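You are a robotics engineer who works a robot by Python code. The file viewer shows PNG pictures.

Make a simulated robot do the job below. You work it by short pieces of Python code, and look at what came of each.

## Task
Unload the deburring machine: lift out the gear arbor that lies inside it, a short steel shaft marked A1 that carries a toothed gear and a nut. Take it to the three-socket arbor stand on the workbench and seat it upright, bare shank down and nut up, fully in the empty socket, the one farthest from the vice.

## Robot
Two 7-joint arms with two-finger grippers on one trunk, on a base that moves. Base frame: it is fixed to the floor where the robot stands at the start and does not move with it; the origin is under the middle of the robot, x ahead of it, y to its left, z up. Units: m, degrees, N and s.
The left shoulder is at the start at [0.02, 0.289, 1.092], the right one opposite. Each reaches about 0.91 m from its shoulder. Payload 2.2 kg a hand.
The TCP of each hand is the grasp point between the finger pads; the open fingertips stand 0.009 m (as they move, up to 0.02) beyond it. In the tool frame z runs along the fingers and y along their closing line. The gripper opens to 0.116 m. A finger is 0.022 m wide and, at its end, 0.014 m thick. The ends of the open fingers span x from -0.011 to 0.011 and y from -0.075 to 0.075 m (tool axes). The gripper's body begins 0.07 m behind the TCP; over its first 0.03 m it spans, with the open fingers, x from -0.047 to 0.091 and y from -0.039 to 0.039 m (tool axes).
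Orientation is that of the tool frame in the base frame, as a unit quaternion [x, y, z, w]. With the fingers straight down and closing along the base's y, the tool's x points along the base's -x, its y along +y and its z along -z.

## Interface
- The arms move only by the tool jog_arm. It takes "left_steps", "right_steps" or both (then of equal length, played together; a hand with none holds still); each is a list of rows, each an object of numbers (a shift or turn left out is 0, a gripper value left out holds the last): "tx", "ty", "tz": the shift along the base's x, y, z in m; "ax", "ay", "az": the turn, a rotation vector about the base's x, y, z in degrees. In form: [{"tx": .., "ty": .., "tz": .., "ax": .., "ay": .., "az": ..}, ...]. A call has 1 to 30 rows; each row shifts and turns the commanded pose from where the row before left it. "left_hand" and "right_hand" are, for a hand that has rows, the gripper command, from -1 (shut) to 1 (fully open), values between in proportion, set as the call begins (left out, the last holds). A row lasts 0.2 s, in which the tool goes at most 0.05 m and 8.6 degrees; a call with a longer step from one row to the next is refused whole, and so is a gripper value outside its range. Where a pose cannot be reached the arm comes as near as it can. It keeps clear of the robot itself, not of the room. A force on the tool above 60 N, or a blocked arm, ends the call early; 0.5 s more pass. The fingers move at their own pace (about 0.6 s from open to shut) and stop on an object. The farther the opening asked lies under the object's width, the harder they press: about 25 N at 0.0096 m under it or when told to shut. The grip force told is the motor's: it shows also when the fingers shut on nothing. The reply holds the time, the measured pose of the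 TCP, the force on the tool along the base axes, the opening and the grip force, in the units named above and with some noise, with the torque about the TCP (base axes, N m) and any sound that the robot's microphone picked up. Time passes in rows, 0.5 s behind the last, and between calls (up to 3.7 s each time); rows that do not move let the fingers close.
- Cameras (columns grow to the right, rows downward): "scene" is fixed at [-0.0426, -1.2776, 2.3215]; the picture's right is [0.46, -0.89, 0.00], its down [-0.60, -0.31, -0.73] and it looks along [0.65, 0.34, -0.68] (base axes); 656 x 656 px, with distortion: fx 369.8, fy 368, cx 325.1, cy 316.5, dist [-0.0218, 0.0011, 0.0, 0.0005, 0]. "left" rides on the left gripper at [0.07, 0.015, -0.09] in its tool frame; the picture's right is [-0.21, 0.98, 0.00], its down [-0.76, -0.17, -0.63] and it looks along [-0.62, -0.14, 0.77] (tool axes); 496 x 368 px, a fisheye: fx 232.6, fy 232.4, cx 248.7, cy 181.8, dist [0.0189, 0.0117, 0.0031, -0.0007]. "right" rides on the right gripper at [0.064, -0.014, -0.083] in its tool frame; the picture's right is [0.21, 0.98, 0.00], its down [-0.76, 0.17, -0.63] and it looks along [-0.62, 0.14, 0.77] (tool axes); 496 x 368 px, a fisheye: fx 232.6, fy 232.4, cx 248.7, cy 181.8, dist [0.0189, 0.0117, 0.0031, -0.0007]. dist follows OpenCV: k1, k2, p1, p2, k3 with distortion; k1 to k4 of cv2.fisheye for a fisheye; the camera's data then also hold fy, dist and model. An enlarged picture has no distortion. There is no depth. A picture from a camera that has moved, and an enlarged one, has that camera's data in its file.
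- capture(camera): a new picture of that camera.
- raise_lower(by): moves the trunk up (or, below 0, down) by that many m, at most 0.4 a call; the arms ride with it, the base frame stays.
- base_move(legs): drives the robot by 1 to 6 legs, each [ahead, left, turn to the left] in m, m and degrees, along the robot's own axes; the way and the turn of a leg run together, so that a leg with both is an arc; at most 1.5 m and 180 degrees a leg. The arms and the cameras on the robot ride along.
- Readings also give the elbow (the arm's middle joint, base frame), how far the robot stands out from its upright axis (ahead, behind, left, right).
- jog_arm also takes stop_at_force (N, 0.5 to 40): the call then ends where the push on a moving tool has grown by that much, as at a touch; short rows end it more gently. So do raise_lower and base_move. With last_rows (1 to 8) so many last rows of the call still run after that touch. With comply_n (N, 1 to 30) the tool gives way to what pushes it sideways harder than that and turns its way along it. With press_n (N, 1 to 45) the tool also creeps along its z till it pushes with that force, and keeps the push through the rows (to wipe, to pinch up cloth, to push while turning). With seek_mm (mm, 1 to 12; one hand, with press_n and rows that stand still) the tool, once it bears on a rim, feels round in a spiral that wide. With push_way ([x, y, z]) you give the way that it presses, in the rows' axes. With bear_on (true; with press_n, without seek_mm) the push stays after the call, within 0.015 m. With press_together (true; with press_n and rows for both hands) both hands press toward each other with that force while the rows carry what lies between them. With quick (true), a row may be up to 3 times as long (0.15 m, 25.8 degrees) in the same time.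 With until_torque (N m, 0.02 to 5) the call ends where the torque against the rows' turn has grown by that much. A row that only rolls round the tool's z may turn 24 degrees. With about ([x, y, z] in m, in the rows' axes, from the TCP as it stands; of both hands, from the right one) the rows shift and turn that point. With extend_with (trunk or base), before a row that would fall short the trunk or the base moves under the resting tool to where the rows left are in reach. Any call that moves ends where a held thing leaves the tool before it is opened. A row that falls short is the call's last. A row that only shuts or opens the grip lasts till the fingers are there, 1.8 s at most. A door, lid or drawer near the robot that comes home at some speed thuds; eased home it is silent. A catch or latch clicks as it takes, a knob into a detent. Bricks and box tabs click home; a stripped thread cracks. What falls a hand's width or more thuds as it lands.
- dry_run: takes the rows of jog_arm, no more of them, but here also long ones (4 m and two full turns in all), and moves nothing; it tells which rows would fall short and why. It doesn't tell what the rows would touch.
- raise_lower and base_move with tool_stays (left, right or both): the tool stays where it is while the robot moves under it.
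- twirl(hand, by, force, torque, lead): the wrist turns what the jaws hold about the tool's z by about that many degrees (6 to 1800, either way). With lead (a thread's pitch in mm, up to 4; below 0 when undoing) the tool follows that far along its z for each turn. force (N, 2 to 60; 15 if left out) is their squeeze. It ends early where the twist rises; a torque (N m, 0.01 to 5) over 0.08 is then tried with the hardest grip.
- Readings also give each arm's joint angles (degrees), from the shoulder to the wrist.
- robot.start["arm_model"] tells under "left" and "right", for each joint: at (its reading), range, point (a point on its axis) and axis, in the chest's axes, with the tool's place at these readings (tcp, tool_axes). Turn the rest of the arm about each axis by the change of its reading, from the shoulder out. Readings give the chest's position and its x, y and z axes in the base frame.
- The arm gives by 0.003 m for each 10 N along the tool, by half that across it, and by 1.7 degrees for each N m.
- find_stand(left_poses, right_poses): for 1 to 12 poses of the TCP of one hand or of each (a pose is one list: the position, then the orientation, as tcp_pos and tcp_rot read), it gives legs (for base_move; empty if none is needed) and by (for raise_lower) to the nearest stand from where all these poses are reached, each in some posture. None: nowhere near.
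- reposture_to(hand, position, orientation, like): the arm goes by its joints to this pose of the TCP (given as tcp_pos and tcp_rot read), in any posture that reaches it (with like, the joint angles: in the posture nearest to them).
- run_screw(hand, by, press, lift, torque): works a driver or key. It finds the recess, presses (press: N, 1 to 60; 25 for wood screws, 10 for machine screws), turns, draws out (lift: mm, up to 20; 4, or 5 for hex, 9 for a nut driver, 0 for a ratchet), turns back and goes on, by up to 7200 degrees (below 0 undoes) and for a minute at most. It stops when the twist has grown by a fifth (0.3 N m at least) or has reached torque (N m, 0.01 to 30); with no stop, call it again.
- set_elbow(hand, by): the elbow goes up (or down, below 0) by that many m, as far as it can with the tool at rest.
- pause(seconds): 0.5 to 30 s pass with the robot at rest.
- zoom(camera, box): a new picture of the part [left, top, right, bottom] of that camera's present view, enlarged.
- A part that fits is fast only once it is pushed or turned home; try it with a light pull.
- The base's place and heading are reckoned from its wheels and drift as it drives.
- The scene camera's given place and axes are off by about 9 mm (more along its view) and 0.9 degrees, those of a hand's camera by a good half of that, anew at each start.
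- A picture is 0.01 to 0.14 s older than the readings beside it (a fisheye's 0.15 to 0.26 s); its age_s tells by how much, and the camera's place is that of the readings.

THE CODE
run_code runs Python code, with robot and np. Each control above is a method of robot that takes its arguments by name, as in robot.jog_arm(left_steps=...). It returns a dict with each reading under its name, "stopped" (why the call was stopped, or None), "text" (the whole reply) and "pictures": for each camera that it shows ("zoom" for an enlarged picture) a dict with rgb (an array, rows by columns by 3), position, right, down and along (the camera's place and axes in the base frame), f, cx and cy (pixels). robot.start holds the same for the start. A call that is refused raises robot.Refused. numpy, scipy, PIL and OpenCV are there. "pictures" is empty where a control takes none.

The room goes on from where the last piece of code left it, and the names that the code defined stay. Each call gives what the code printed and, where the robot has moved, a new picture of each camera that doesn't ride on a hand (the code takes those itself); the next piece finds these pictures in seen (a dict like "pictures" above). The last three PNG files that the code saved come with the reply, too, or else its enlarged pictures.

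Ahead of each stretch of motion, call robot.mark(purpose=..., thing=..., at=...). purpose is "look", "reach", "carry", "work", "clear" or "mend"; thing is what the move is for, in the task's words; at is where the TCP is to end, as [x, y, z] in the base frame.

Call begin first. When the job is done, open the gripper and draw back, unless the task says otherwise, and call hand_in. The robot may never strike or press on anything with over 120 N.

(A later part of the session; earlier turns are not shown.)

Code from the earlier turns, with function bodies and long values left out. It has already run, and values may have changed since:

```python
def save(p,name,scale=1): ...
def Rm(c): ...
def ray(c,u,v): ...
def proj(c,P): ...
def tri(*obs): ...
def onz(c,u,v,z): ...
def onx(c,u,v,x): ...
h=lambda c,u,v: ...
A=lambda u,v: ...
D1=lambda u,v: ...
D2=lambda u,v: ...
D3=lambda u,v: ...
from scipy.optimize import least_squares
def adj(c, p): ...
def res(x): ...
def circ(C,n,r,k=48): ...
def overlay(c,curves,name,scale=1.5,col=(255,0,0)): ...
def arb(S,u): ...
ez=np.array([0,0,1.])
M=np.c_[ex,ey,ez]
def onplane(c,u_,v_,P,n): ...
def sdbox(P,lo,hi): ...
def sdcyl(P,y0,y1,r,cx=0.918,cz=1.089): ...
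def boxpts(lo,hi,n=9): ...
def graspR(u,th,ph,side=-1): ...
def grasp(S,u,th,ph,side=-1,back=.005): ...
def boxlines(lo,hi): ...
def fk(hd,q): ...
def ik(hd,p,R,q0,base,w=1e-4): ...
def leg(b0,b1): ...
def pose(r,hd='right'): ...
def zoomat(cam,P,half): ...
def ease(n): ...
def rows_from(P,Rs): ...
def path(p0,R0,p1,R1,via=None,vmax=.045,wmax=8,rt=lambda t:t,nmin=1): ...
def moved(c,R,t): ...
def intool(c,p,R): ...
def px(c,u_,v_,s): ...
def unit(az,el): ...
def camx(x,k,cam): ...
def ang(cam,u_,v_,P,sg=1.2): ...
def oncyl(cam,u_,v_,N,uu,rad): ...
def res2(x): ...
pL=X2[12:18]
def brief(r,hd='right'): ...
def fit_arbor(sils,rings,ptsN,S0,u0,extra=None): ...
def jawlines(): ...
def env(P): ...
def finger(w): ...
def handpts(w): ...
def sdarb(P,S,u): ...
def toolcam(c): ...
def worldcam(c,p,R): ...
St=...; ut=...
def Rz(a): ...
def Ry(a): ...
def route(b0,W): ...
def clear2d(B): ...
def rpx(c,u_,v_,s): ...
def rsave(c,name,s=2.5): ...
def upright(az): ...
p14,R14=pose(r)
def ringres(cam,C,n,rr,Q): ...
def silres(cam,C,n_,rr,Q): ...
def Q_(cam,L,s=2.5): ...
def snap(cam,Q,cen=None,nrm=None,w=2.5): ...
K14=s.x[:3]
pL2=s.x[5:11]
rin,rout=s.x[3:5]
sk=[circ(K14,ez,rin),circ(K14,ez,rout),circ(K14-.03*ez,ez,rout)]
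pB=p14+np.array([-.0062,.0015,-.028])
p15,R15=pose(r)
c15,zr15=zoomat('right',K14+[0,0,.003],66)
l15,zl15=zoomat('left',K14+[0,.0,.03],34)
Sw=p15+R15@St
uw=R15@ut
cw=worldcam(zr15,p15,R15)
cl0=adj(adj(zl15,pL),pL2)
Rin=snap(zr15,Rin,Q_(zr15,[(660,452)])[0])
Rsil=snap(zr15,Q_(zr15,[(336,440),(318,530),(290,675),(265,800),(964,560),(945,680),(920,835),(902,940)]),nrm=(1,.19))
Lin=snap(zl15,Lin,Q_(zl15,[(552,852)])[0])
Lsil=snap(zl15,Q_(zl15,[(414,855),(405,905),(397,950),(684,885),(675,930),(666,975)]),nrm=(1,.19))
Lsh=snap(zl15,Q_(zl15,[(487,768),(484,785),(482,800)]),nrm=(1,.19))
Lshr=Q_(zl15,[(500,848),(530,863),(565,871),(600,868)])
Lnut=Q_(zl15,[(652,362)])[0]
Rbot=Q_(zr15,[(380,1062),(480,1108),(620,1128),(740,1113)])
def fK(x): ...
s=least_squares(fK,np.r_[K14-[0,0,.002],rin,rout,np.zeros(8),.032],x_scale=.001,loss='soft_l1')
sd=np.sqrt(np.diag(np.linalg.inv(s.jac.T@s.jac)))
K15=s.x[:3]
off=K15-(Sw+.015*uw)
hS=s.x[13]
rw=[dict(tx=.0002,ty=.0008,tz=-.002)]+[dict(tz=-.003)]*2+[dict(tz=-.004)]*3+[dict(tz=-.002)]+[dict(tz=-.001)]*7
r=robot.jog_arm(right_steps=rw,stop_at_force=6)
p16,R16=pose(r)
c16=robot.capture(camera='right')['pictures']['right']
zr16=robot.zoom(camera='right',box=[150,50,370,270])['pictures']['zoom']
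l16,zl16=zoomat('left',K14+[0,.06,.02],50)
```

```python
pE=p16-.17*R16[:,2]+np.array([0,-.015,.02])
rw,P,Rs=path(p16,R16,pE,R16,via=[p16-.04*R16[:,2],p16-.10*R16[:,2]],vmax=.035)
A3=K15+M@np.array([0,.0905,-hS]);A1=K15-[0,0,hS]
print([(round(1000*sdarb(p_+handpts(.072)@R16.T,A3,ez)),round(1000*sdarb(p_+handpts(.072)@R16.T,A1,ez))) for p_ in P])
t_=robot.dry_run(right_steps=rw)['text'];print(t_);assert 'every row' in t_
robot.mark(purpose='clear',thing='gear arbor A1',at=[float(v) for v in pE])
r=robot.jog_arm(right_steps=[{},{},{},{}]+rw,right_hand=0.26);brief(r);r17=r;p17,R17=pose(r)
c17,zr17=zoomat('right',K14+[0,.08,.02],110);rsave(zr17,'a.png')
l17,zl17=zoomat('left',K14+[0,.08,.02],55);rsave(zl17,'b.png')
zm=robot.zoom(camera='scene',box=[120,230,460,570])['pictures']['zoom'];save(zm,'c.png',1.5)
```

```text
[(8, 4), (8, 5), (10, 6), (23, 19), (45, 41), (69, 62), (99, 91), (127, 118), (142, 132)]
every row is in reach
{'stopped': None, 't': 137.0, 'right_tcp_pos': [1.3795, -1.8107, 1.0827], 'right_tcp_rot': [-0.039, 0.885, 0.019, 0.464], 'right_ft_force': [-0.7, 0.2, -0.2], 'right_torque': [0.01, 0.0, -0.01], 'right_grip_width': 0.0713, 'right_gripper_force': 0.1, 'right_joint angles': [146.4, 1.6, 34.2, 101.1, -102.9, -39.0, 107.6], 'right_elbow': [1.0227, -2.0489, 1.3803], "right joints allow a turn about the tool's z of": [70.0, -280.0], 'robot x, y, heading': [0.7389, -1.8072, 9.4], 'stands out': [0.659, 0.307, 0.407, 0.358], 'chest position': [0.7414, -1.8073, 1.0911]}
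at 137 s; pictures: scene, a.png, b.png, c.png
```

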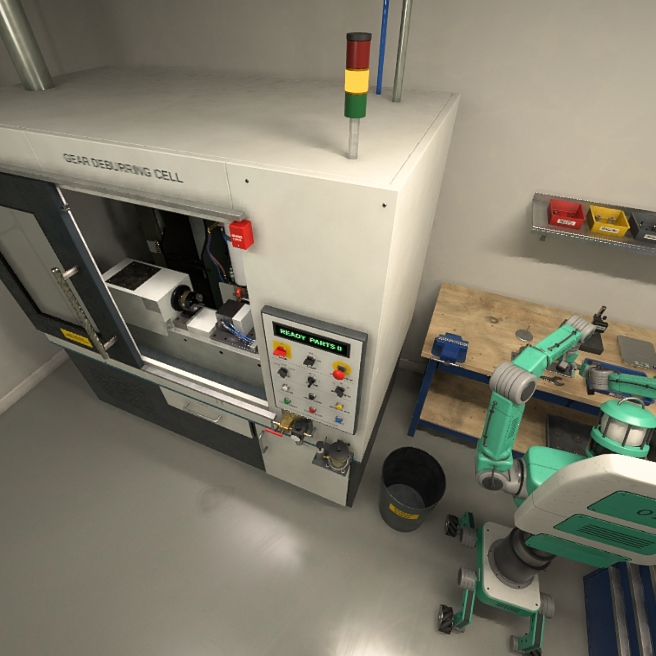

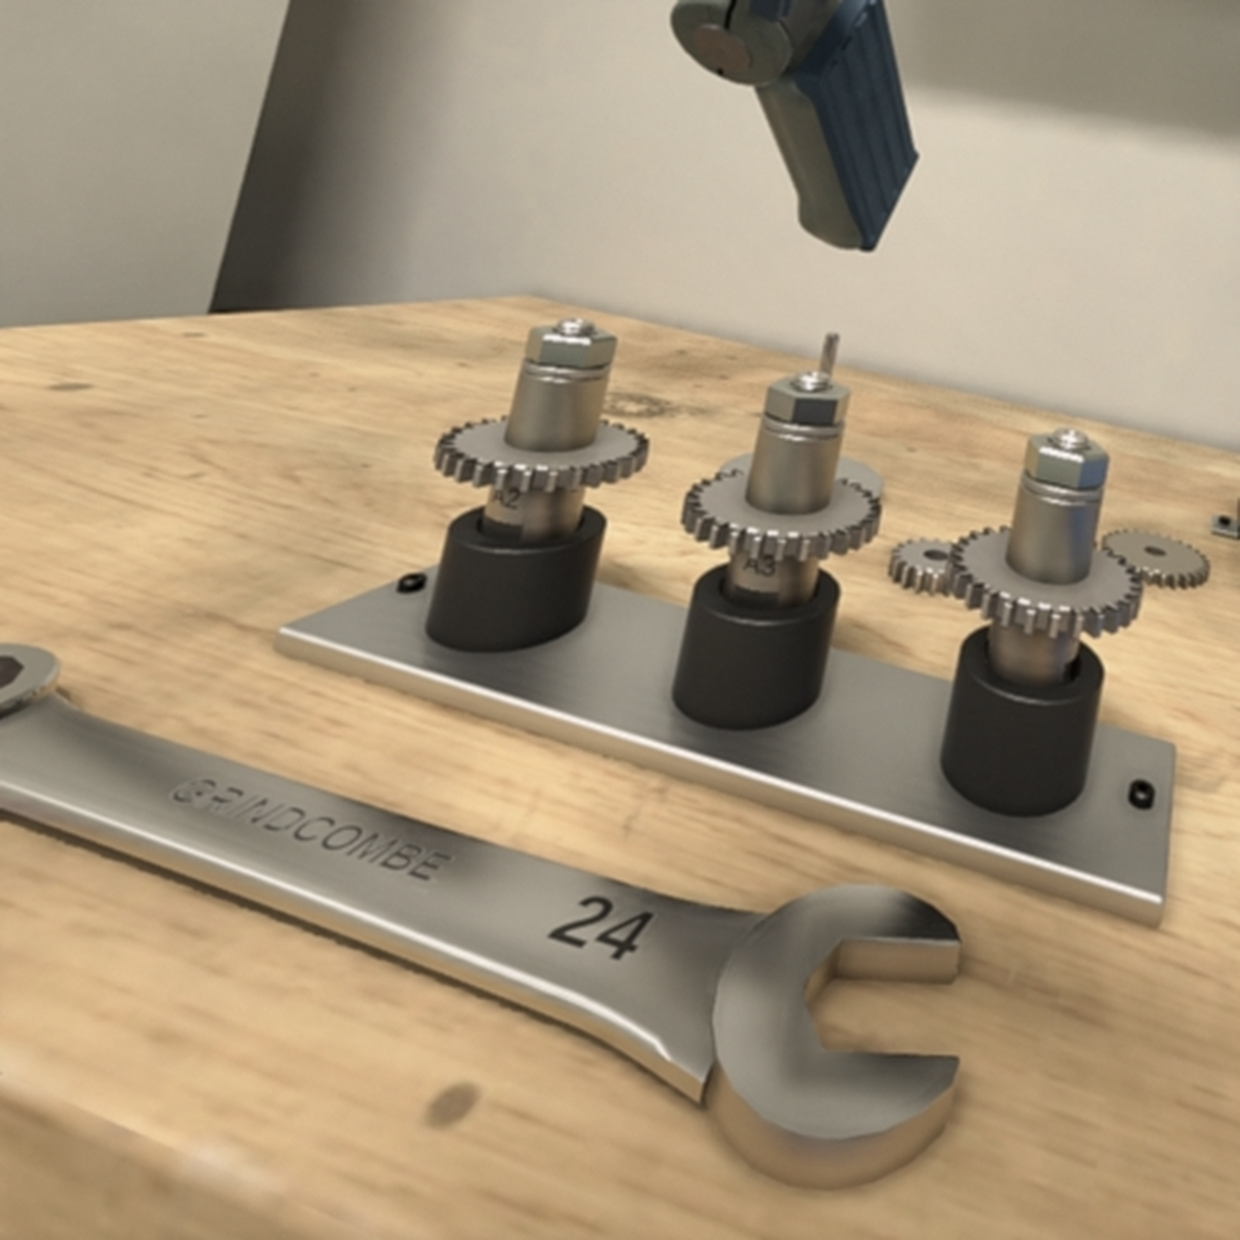

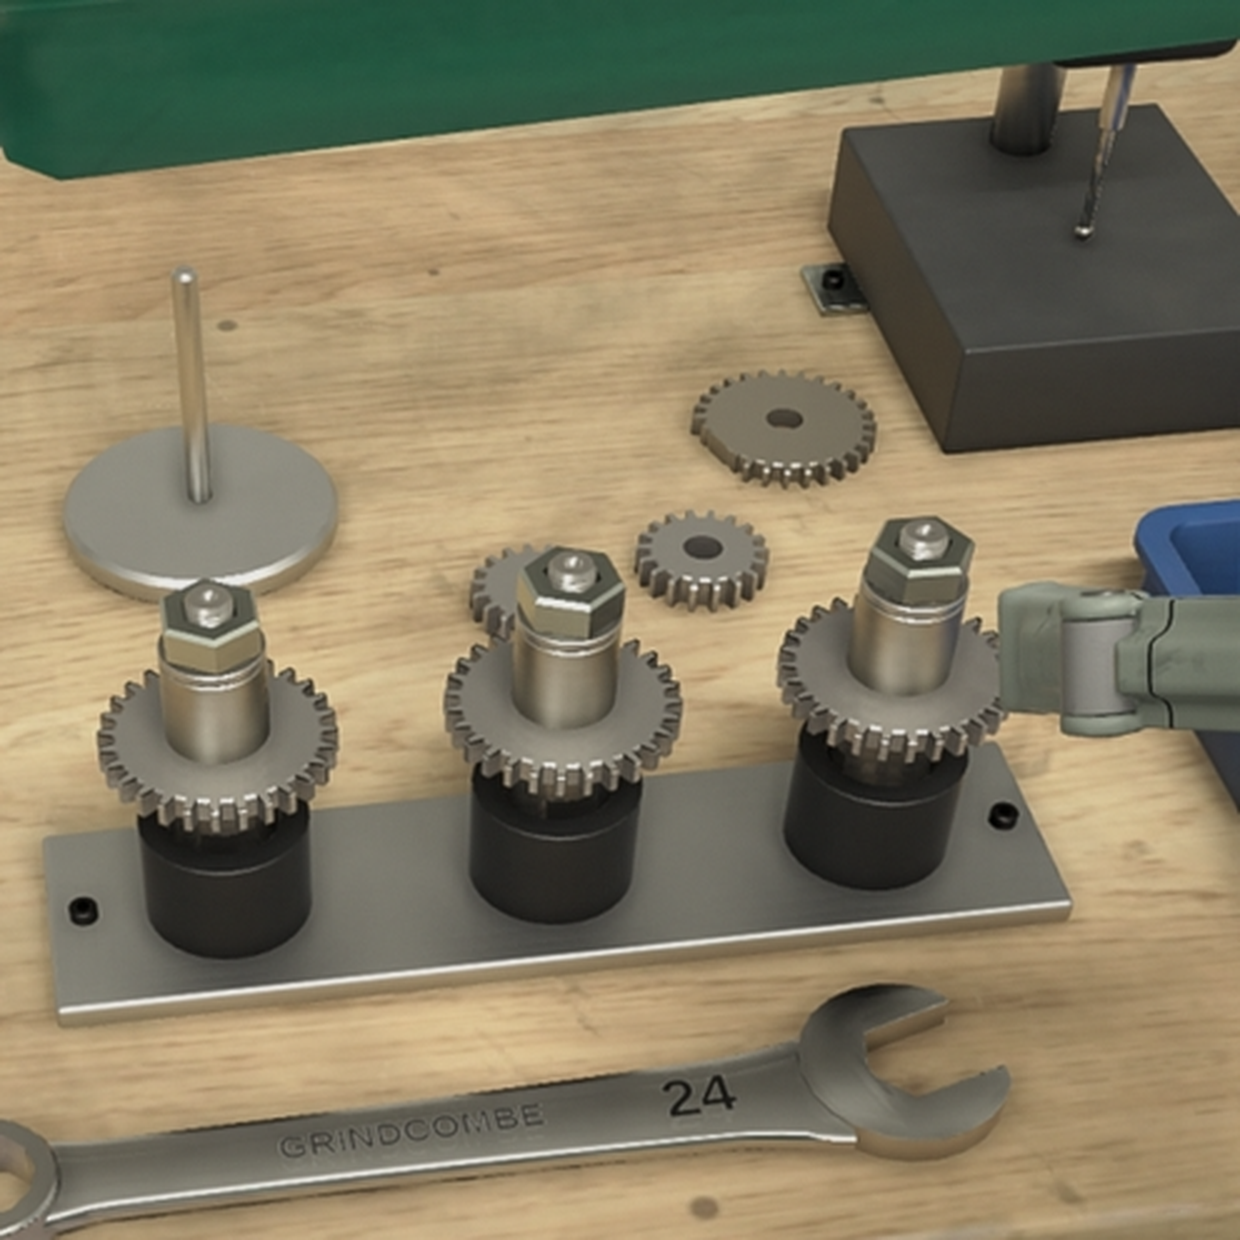

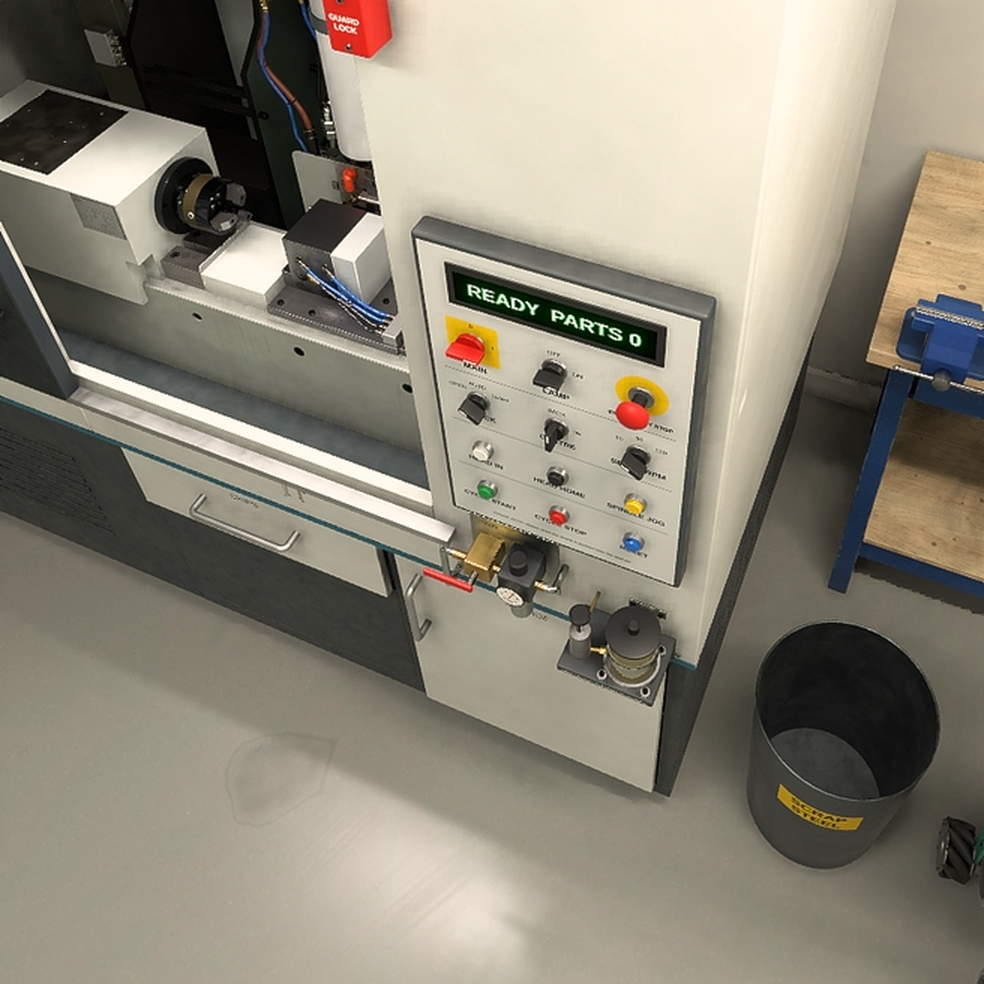

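Request:
hand_in()

```text
Handed in.
```

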